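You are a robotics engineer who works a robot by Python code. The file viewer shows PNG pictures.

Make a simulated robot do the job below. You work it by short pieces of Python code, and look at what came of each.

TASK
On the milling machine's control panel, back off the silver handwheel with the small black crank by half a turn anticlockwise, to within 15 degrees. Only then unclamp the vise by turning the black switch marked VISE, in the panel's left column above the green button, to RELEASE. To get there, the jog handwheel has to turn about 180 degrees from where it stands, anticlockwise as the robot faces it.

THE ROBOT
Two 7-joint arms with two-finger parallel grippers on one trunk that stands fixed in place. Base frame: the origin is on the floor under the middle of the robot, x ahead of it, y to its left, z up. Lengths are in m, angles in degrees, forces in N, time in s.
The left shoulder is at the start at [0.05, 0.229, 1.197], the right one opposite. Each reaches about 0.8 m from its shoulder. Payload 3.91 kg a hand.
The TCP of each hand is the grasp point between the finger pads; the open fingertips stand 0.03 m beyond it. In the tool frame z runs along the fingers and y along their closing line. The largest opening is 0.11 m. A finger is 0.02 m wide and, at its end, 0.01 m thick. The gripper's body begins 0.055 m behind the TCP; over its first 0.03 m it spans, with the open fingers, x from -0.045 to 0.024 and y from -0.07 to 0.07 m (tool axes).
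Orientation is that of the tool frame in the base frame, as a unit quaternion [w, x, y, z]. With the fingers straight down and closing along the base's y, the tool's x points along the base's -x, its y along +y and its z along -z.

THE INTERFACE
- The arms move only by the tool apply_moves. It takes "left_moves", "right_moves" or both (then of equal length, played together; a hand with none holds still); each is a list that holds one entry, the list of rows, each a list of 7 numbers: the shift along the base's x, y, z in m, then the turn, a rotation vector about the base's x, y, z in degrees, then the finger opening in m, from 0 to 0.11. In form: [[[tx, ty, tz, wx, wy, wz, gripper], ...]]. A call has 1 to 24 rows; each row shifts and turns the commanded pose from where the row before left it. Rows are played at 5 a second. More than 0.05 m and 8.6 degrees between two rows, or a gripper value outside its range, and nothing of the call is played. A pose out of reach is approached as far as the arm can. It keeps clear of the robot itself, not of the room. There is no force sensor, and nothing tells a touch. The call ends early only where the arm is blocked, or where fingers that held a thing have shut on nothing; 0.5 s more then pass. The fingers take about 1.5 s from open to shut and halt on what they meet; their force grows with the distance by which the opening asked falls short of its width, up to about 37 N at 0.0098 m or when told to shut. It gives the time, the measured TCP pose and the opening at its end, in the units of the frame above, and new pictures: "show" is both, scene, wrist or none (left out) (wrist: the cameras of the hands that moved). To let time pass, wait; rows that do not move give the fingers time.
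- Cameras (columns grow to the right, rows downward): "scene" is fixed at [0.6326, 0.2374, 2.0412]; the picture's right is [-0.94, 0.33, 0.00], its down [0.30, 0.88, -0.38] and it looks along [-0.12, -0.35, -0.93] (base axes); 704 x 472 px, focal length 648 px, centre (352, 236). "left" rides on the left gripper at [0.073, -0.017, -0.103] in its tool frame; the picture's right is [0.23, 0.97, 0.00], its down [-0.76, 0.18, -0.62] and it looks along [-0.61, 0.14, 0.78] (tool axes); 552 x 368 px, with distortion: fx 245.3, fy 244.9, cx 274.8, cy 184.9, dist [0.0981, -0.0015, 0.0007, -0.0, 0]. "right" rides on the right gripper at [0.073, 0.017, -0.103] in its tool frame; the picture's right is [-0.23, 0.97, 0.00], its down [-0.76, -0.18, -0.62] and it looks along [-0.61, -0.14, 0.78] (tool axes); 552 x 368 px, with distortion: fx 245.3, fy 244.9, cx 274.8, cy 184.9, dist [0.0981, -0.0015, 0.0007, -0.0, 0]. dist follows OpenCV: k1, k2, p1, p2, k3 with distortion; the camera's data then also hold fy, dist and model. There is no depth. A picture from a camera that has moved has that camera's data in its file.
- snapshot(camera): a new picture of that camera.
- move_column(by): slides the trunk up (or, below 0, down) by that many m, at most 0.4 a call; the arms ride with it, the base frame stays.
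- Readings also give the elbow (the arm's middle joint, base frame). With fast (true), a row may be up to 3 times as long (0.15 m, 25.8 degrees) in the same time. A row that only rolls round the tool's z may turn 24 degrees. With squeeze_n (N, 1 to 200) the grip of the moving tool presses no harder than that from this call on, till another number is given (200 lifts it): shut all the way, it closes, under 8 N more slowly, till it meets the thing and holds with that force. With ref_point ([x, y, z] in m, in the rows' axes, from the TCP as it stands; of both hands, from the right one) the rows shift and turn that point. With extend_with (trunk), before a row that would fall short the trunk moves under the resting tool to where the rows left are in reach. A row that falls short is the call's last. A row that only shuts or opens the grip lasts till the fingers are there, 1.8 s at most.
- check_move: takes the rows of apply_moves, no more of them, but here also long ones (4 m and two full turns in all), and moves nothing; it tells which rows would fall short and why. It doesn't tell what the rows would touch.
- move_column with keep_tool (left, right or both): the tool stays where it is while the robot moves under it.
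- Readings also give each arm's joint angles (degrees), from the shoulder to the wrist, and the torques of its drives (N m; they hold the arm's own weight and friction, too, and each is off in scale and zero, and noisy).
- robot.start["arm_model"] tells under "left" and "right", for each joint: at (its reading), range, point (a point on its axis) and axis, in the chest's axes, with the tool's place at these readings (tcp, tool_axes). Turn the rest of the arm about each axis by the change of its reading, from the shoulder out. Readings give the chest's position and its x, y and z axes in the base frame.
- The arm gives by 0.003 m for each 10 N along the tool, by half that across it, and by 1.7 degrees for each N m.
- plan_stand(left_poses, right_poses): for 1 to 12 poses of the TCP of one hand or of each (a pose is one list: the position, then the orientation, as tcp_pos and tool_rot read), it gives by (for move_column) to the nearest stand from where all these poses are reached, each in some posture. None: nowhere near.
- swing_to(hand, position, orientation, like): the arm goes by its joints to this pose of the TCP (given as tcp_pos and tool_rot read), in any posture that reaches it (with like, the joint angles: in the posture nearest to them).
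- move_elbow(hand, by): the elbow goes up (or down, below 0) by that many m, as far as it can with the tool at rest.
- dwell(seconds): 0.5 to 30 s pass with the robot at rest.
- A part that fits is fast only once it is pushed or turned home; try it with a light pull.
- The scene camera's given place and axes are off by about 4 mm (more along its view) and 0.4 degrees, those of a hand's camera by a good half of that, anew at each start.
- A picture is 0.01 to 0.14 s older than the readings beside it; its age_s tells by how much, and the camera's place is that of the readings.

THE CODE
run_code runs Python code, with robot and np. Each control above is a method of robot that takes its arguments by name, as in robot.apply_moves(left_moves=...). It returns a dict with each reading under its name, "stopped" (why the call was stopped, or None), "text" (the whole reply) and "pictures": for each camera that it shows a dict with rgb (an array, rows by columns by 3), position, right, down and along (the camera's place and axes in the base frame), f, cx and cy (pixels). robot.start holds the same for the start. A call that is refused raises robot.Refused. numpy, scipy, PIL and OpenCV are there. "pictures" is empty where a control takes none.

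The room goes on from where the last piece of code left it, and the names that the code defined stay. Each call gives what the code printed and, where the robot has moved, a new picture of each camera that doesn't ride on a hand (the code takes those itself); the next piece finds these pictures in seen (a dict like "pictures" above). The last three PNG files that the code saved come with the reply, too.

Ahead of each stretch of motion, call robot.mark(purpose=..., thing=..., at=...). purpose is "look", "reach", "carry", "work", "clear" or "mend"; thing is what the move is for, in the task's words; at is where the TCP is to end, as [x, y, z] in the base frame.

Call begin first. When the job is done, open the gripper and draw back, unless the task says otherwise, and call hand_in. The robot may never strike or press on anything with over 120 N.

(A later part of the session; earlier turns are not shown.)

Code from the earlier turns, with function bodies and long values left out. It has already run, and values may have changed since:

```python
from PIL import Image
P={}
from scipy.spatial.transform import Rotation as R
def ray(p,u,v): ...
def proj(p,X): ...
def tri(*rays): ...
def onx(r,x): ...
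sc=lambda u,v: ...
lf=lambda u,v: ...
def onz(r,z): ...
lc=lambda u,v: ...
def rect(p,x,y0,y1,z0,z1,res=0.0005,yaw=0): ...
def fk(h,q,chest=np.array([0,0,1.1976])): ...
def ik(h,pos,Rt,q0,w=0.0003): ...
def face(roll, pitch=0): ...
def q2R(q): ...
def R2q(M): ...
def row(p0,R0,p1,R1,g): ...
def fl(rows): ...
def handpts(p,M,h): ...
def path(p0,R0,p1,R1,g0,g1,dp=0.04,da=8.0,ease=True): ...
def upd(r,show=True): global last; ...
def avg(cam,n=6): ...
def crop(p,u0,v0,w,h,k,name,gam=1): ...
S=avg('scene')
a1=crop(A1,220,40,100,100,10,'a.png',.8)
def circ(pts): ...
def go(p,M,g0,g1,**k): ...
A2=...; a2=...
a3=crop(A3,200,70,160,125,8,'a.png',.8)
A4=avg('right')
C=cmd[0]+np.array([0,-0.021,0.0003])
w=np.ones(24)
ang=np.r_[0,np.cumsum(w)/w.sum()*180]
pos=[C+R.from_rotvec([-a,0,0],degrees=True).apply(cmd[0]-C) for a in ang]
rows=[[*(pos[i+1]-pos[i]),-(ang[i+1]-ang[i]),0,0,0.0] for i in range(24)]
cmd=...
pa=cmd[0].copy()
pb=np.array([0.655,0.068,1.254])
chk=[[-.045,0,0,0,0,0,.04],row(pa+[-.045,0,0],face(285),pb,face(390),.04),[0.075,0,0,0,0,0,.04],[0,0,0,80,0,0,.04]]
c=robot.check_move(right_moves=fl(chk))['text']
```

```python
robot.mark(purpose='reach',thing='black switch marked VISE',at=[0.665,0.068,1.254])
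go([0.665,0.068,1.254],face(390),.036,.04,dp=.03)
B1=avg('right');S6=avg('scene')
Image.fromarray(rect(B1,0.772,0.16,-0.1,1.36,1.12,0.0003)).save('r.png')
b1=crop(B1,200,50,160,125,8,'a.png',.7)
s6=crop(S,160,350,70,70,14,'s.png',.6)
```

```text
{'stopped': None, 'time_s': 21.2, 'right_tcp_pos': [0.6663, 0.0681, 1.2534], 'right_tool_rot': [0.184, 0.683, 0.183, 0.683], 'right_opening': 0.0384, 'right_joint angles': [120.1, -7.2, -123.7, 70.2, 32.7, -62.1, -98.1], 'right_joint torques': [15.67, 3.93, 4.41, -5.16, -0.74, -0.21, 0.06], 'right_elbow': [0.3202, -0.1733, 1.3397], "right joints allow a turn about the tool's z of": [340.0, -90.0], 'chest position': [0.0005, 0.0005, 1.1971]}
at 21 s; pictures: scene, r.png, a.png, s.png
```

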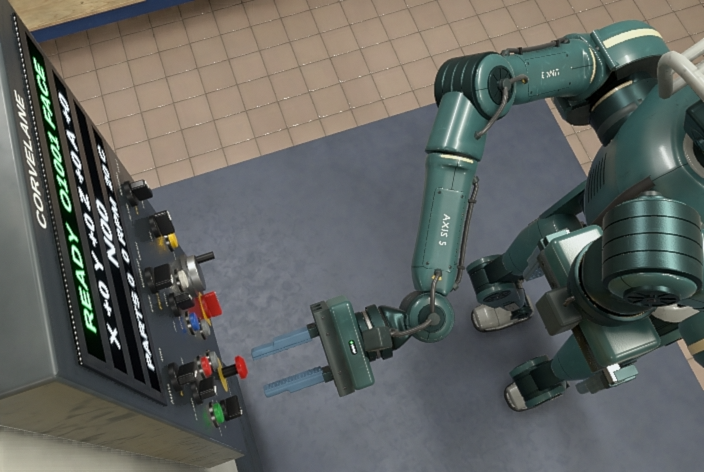

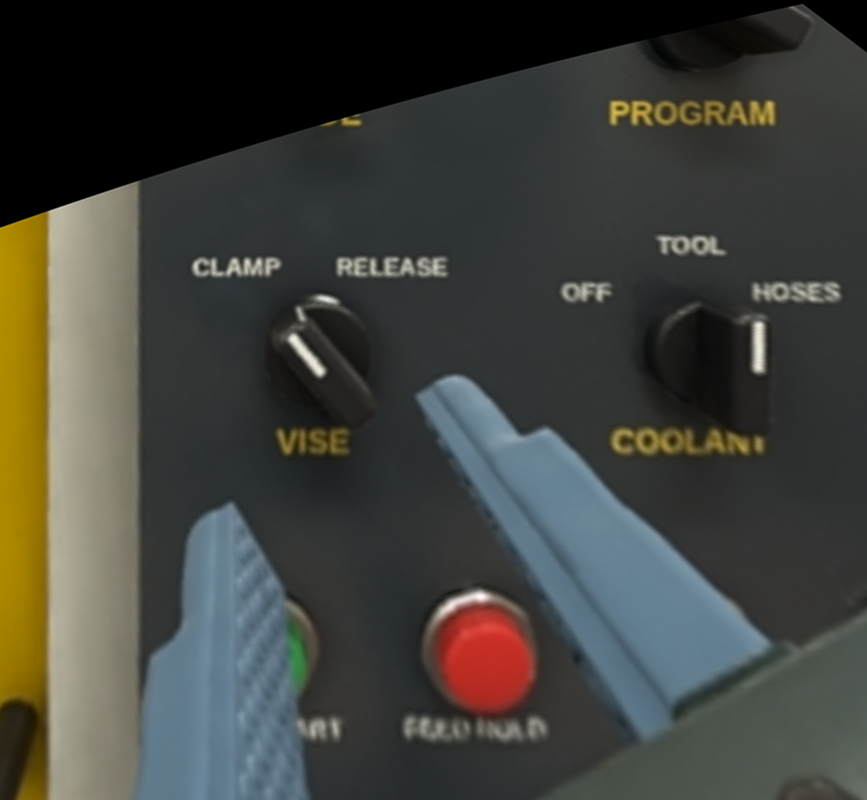

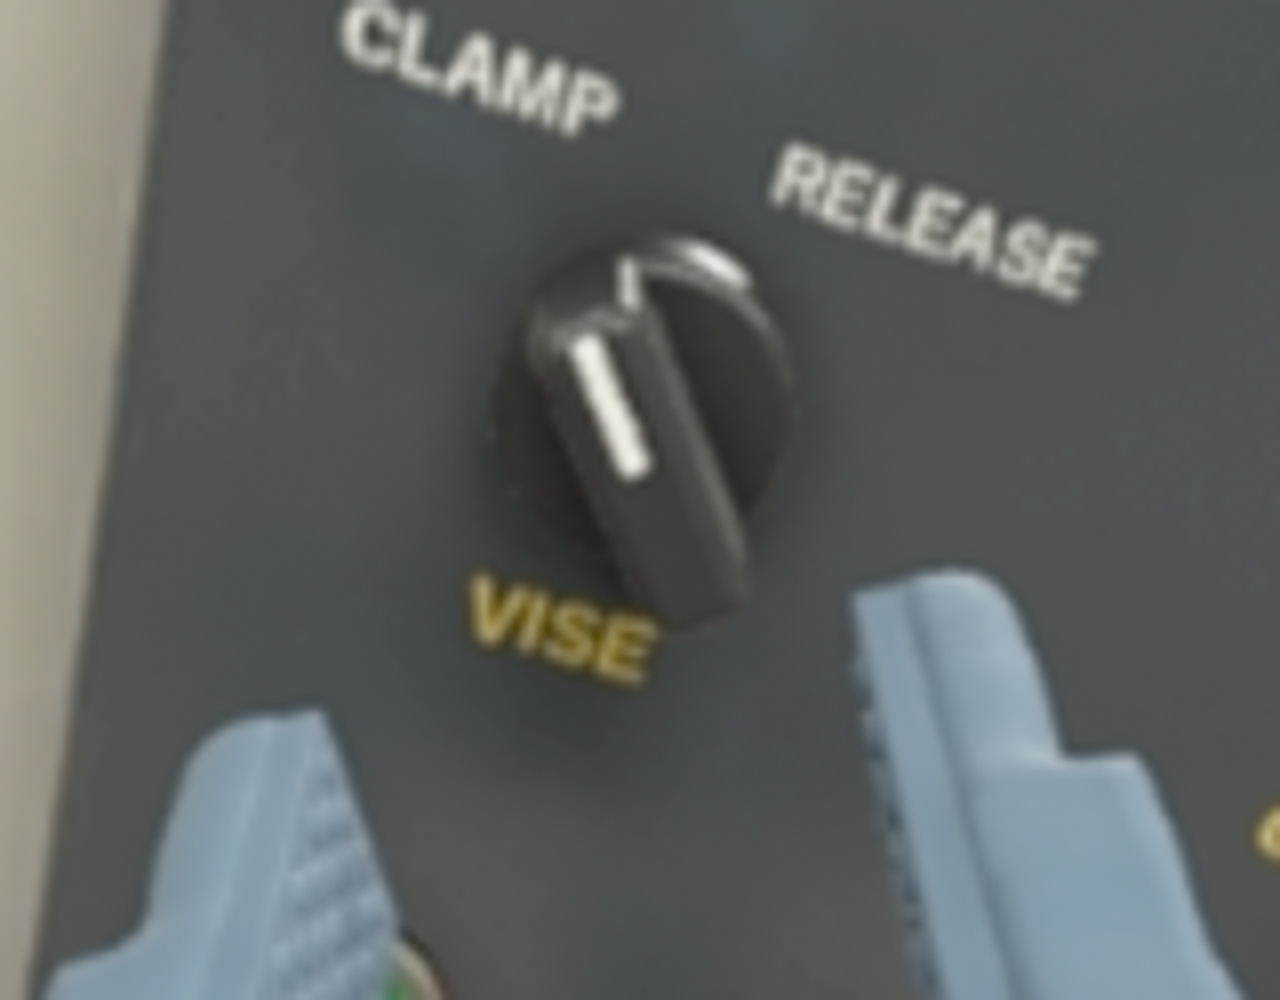

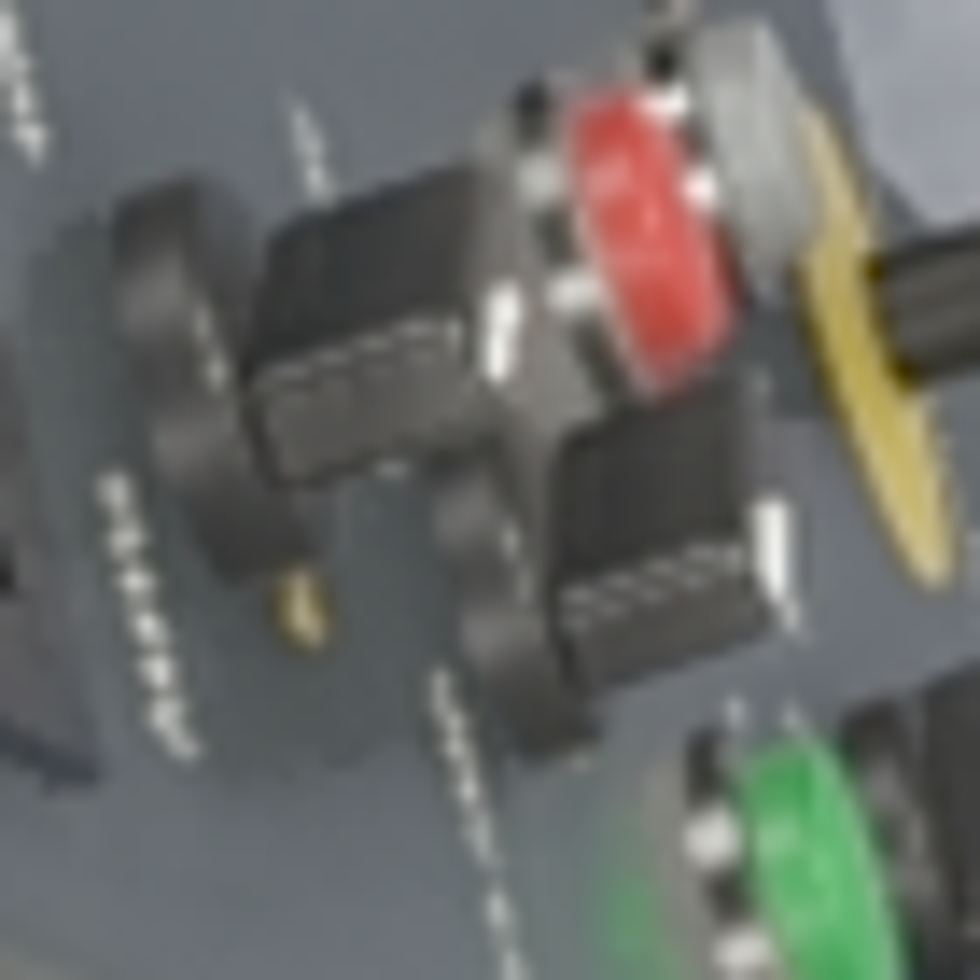

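```python
print('mark',tri(b1(610,408),s6(773,548)))
a,b=onx(b1(582,342),.742),onx(b1(637,473),.742);print(a,b,np.degrees(np.arctan2(*(a-b)[1:])))
a,b=onx(b1(572,322),.742),onx(b1(700,622),.742);print(a,b,(a+b)/2,np.degrees(np.arctan2(*(a-b)[1:])))
print('bar root',onz(s6(580,650),1.267),'bar end',onz(s6(760,585),1.267))
print('base',circ([onx(b1(u,v),.765) for u,v in[(660,268),(740,297),(792,390),(760,510),(590,560),(505,480),(497,400)]]))
print('labels',onx(b1(565,630),.772),onx(b1(480,72),.772),onx(b1(935,222),.772))
```

```text
mark (array([0.7466, 0.0705, 1.2622]), [0.0004, 0.0004])
[0.742  0.0755 1.2685] [0.742  0.0673 1.2588] 40.20986927763665
[0.742  0.0768 1.2699] [0.742  0.0569 1.2465] [0.742  0.0668 1.2582] 40.37874859798575
bar root [0.7633 0.074  1.267 ] bar end [0.7477 0.0738 1.267 ]
base (array([0.065 , 1.2552]), np.float64(0.0155), np.float64(0.0002))
labels [0.772  0.0657 1.2279] [0.772  0.0892 1.2799] [0.772  0.0425 1.2802]
at 21 s; pictures: none, as the robot has not moved
```

```python
tv=np.array([0.7305,0.0655,1.2555])
rows=path(cmd[0],cmd[1],np.array([0.70,tv[1],tv[2]]),face(400),.04,.032,dp=.013,ease=False)+[[.013,0,0,0,0,0,.03],[.011,0,0,0,0,0,.028],[.0065,0,0,0,0,0,.028]]
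c=robot.check_move(right_moves=fl(rows+[[0,0,0,80,0,0,.028]]))['text'];print(c)
if 'every row' in c:
    robot.mark(purpose='reach',thing='black switch marked VISE',at=[float(x) for x in tv])
    upd(robot.apply_moves(right_moves=fl(rows)));cmd=[tv.copy(),face(400)]
    B2=avg('right');S7=avg('scene')
    b2=crop(B2,200,70,160,125,8,'a.png',.7)
    s7=crop(S7,160,350,100,70,12,'s.png',.6)
```

```text
every row is in reach
{'stopped': None, 'time_s': 22.9, 'right_tcp_pos': [0.7306, 0.0661, 1.2546], 'right_tool_rot': [0.244, 0.665, 0.243, 0.662], 'right_opening': 0.0297, 'right_joint angles': [109.1, -11.2, -118.5, 46.3, 29.4, -50.6, -119.6], 'right_joint torques': [16.4, 2.1, 3.51, -4.6, -0.83, -0.02, 0.04], 'right_elbow': [0.3358, -0.1507, 1.2857], "right joints allow a turn about the tool's z of": [340.0, -60.0], 'chest position': [0.0005, -0.0003, 1.1974]}
at 23 s; pictures: scene, a.png, s.png
```

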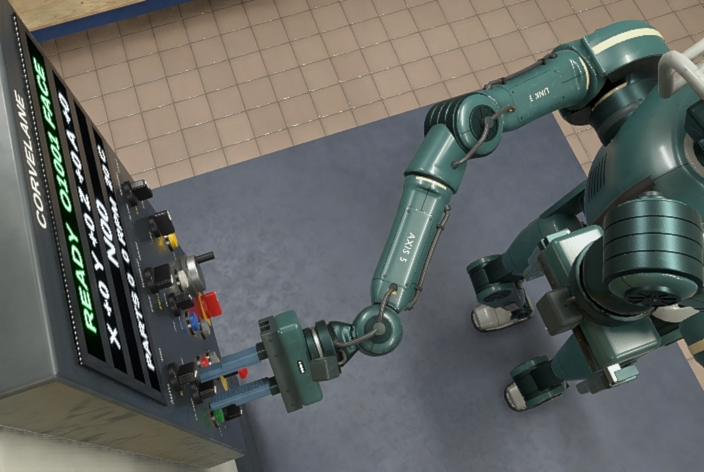

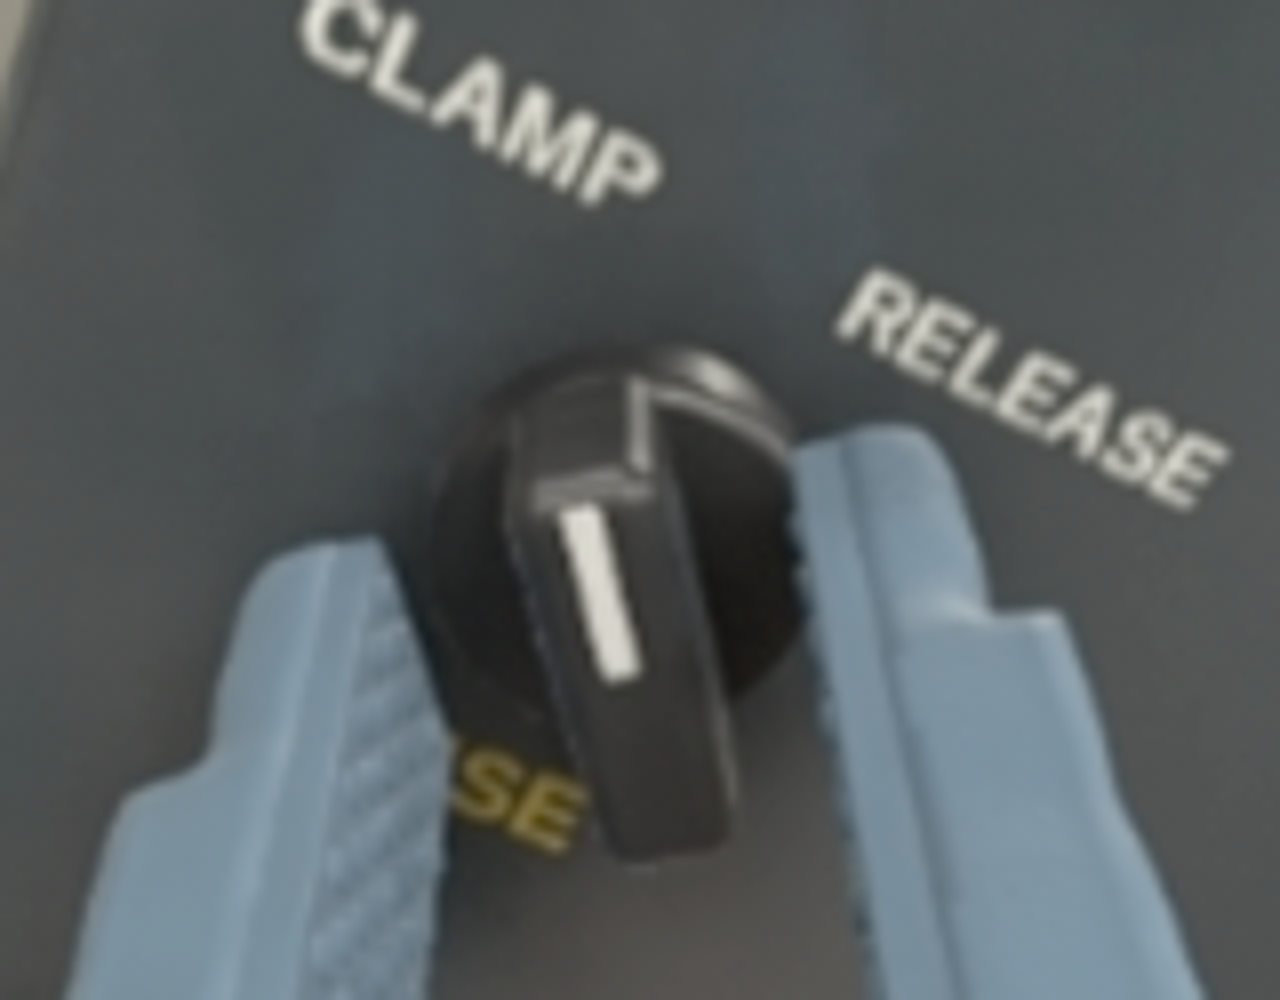

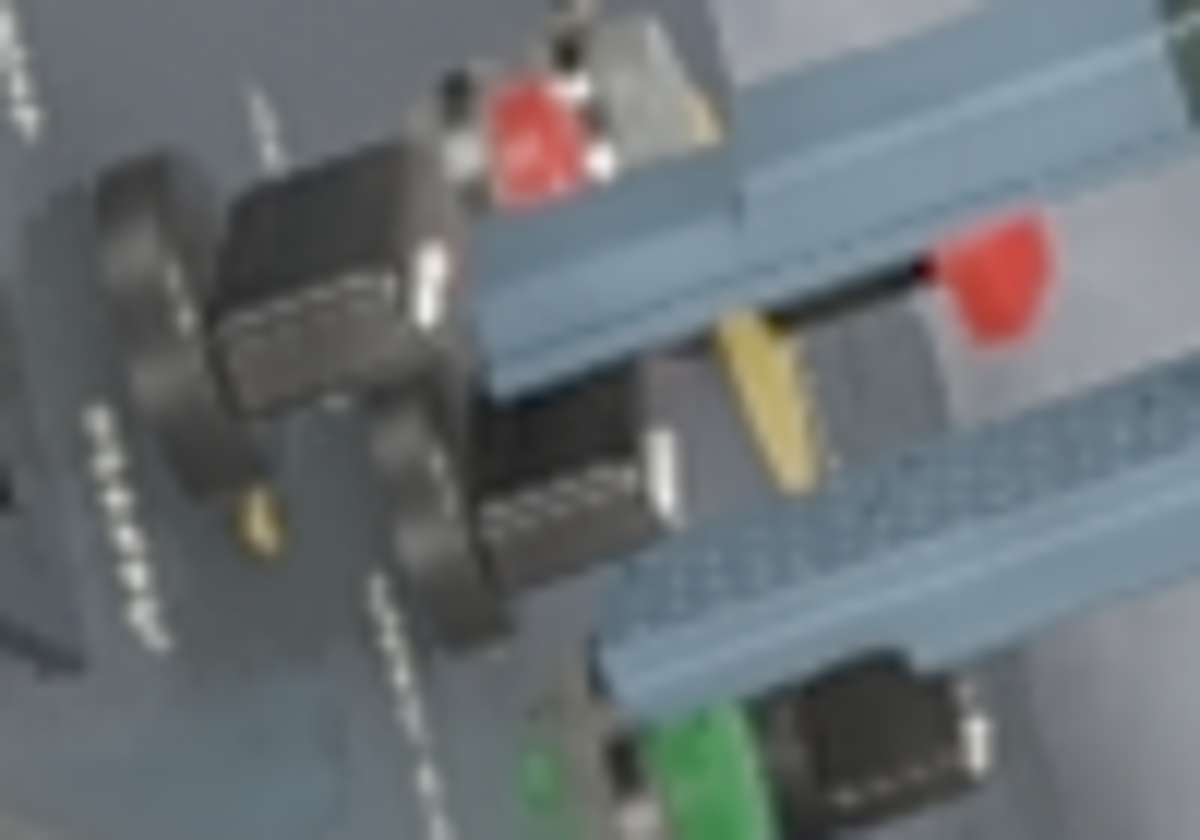

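```python
r=upd(robot.apply_moves(right_moves=[[[0,0,0,0,0,0,0.0]]],squeeze_n=25))
if 0.005<r['right_opening']<0.017:
    robot.mark(purpose='work',thing='black switch marked VISE, to RELEASE',at=[float(x) for x in tv])
    go(tv,face(320),0,0,da=8)
B3=avg('right');S8=avg('scene')
b3=crop(B3,200,70,160,125,8,'a.png',.7)
Image.fromarray(rect(B3,0.748,0.13,0.0,1.32,1.19,0.0002)).save('r.png')
Image.fromarray(rect(S8,0.772,0.2,-0.35,1.75,1.3,0.0007)).save('s.png')
```

```text
{'stopped': None, 'time_s': 24.2, 'right_tcp_pos': [0.732, 0.0657, 1.2549], 'right_tool_rot': [0.243, 0.666, 0.241, 0.663], 'right_opening': 0.0112, 'right_joint angles': [109.2, -11.1, -118.4, 46.4, 29.4, -50.6, -119.5], 'right_joint torques': [14.98, 1.42, 3.61, -3.29, -0.52, 0.4, 0.07], 'right_elbow': [0.3358, -0.1507, 1.2857], "right joints allow a turn about the tool's z of": [340.0, -60.0], 'chest position': [0.0003, -0.0006, 1.1975]}
{'stopped': None, 'time_s': 27.0, 'right_tcp_pos': [0.731, 0.0638, 1.2556], 'right_tool_rot': [-0.24, 0.666, -0.242, 0.664], 'right_opening': 0.0112, 'right_joint angles': [100.1, -8.0, -96.9, 46.7, 13.8, -54.2, -51.5], 'right_joint torques': [16.15, -1.01, 5.02, -0.39, -0.87, 0.84, 0.15], 'right_elbow': [0.3505, -0.1641, 1.2468], "right joints allow a turn about the tool's z of": [260.0, -140.0], 'chest position': [-0.0004, -0.0007, 1.1964]}
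at 27 s; pictures: scene, a.png, r.png, s.png
```

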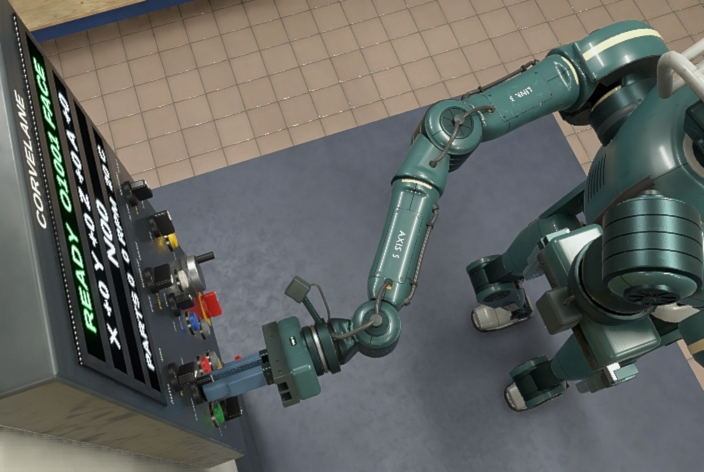

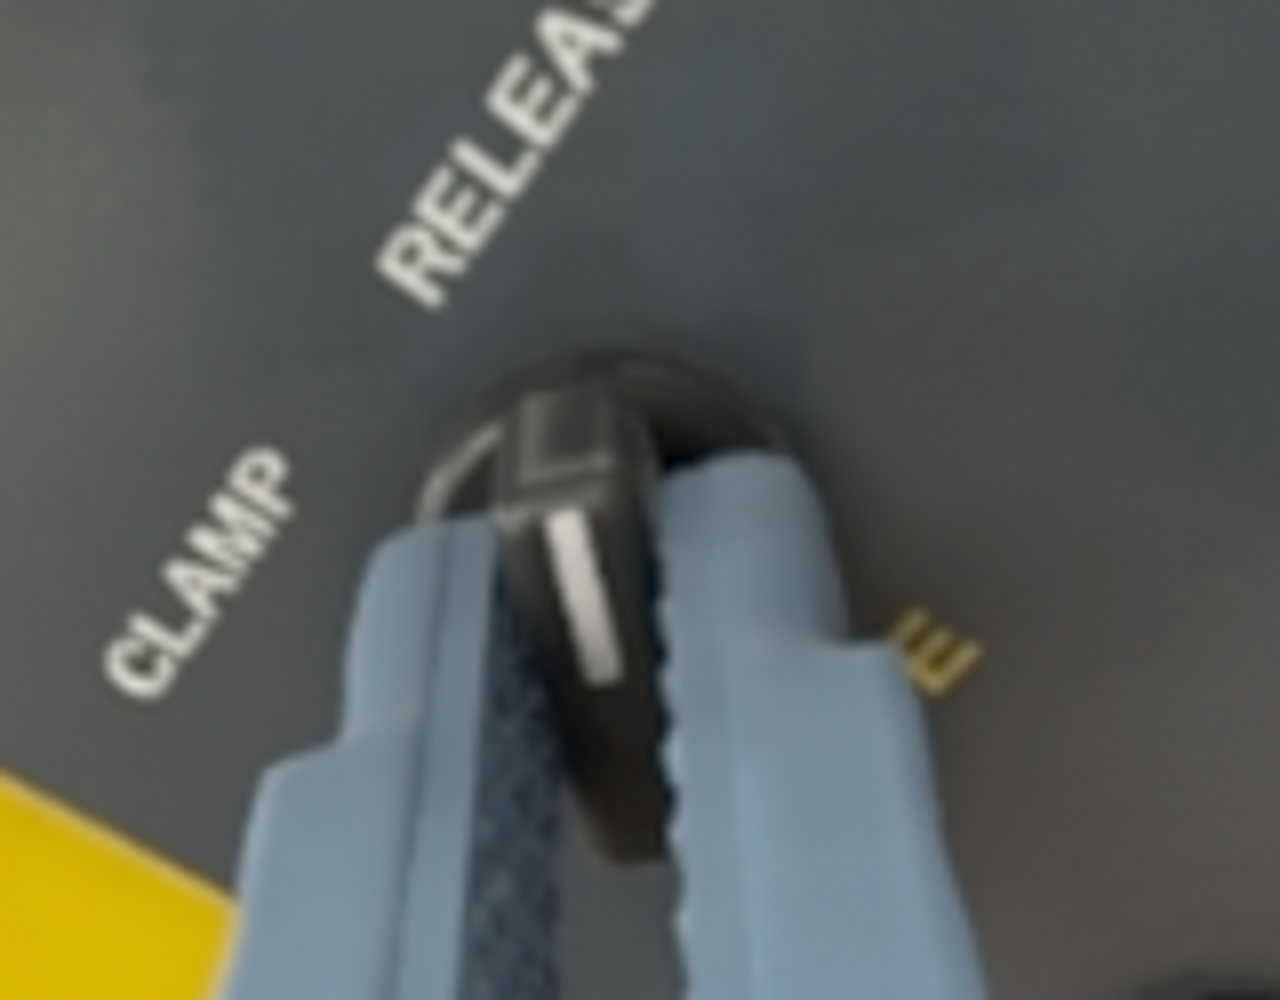

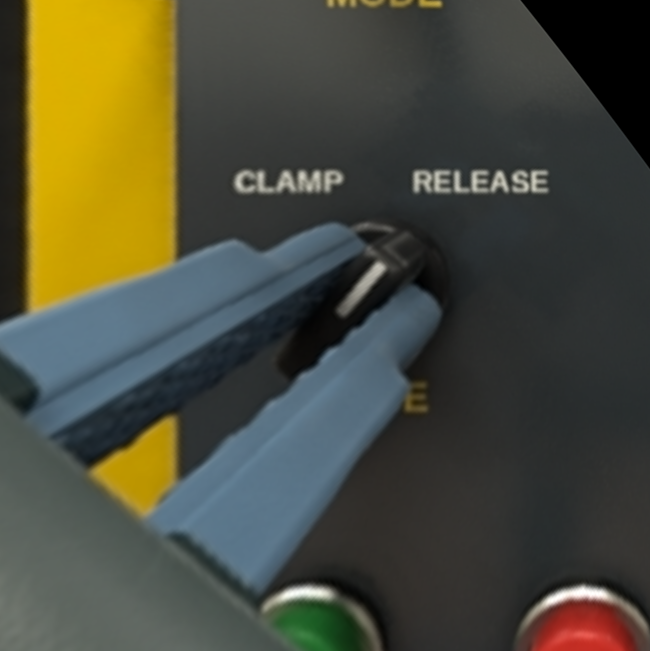

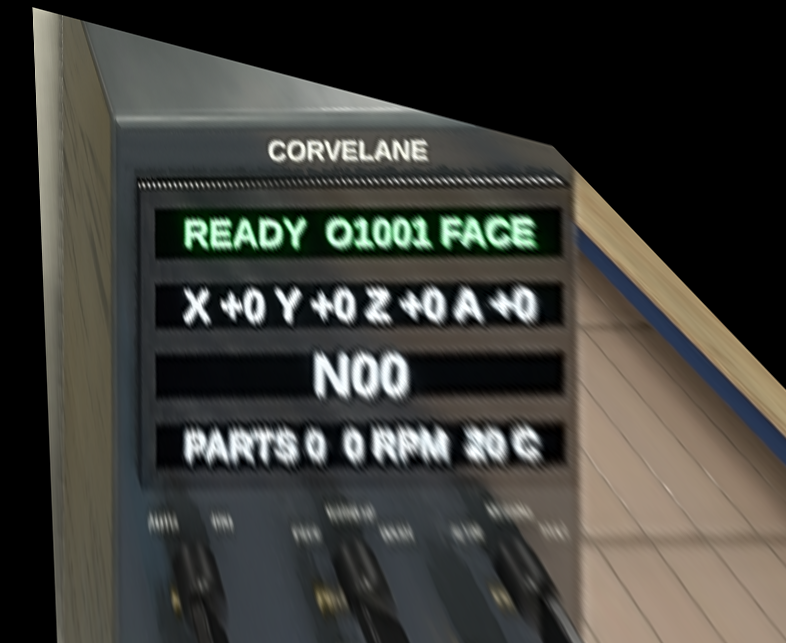

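```python
robot.mark(purpose='clear',thing='black switch marked VISE',at=[float(x) for x in tv+[-.12,0,0]])
rows=[[0,0,0,0,0,0,.036],[-.01,0,0,0,0,0,.036],[-.02,0,0,0,0,0,.045],[-.025,0,0,0,0,0,.055],[-.025,0,0,0,0,0,.065],[-.025,0,0,0,0,0,.075],[-.015,0,0,0,0,0,.08]]
upd(robot.apply_moves(right_moves=fl(rows)))
B4=avg('right');S9=avg('scene')
Image.fromarray(rect(B4,0.772,0.16,-0.1,1.40,1.12,0.0003)).save('r.png')
Image.fromarray(np.hstack([P['scene']['rgb'][160:440,100:260],S9['rgb'][160:440,100:260]])).resize((1280,1120),Image.LANCZOS).save('s.png')
print('wheel region change since release',np.abs(S9['rgb'][245:295,175:222].astype(int)-S6['rgb'][245:295,175:222]).max())
```

```text
{'stopped': None, 'time_s': 29.3, 'right_tcp_pos': [0.61, 0.0654, 1.2557], 'right_tool_rot': [-0.241, 0.664, -0.242, 0.665], 'right_opening': 0.0803, 'right_joint angles': [104.1, 3.4, -95.8, 85.2, 13.8, -80.7, -46.4], 'right_joint torques': [14.94, 1.42, 6.59, -2.54, -1.02, 0.06, 0.05], 'right_elbow': [0.3494, -0.2287, 1.2714], "right joints allow a turn about the tool's z of": [230.0, -160.0], 'chest position': [-0.0006, 0.0001, 1.1967]}
wheel region change since release 21
at 29 s; pictures: scene, r.png, s.png
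```

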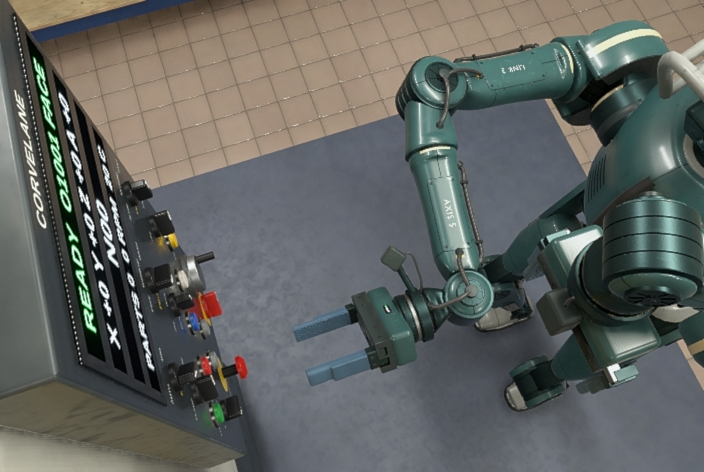

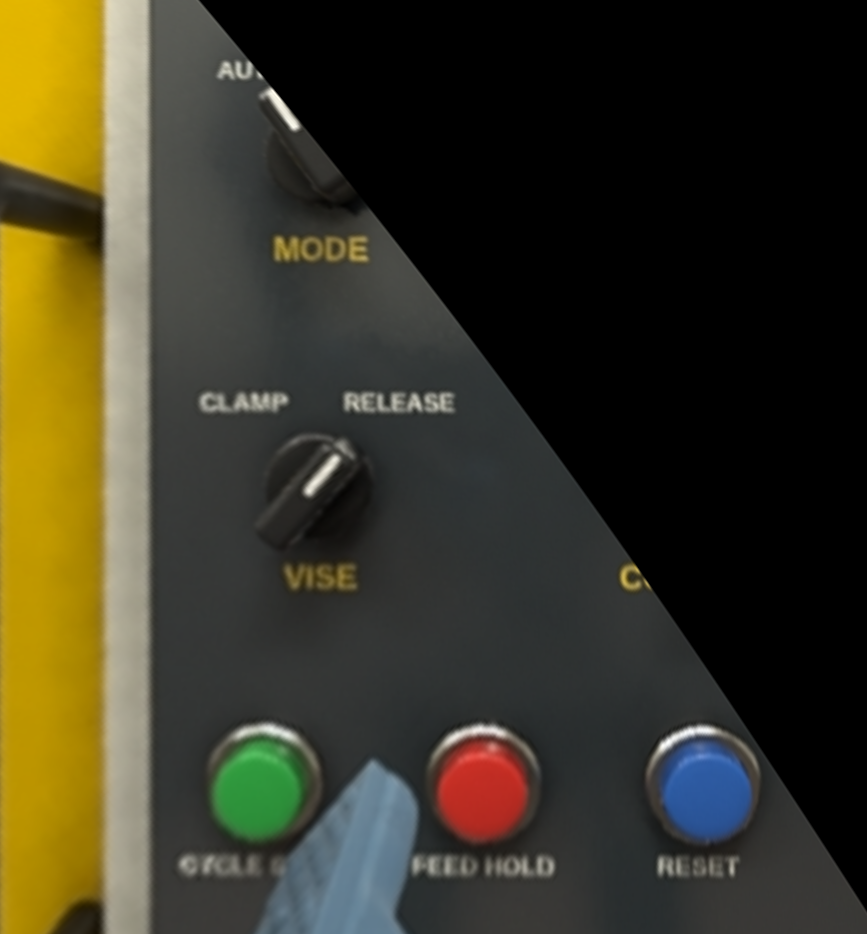

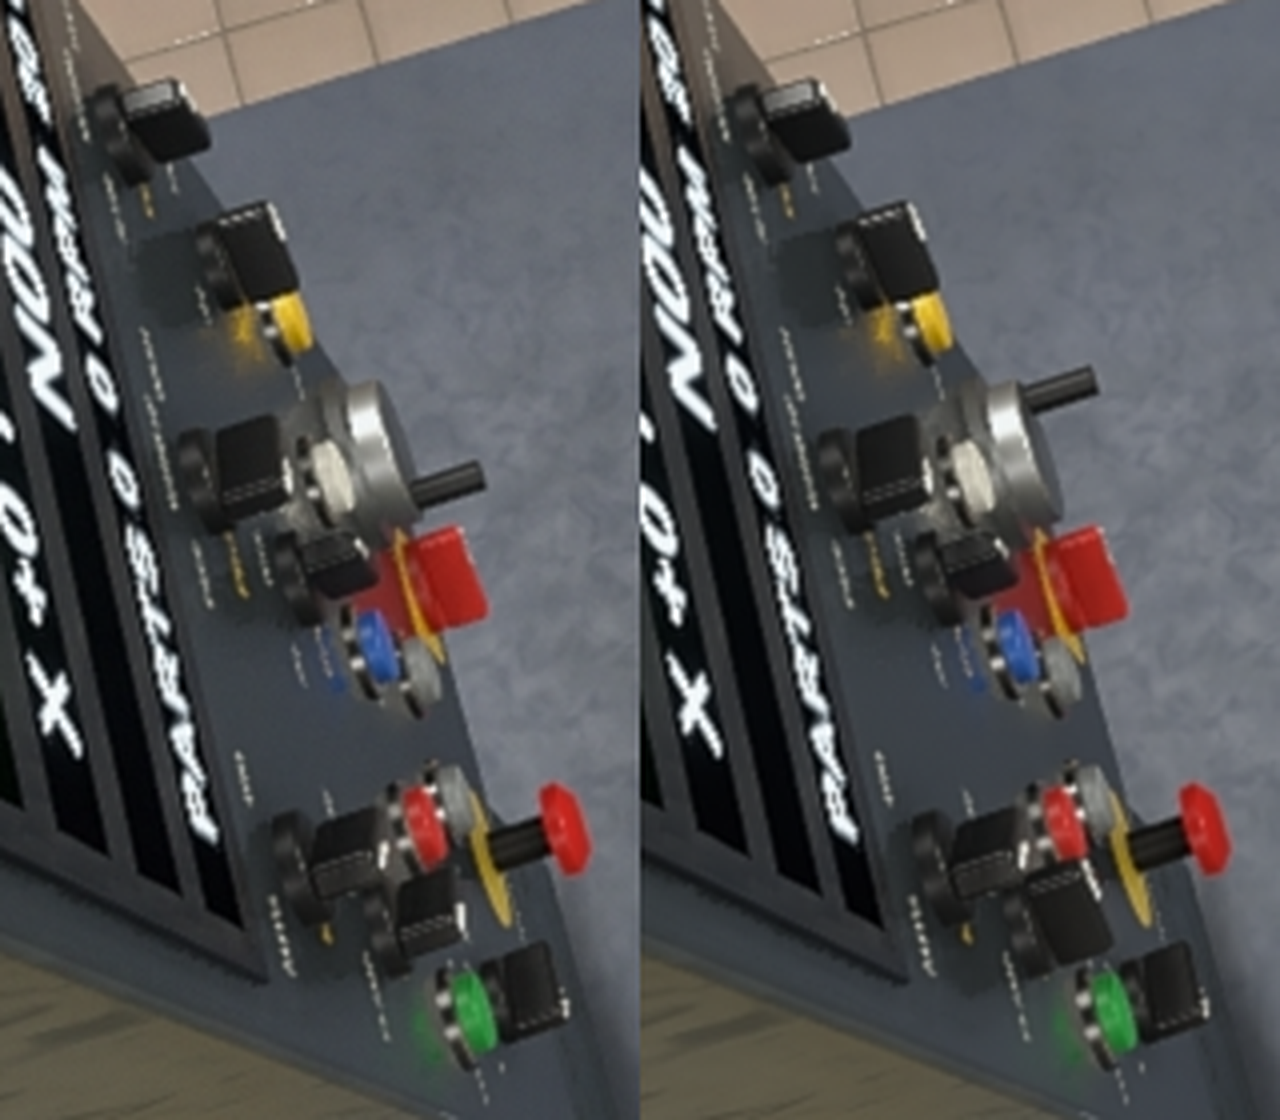

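Request:
hand_in()

```text
Handed in.
```

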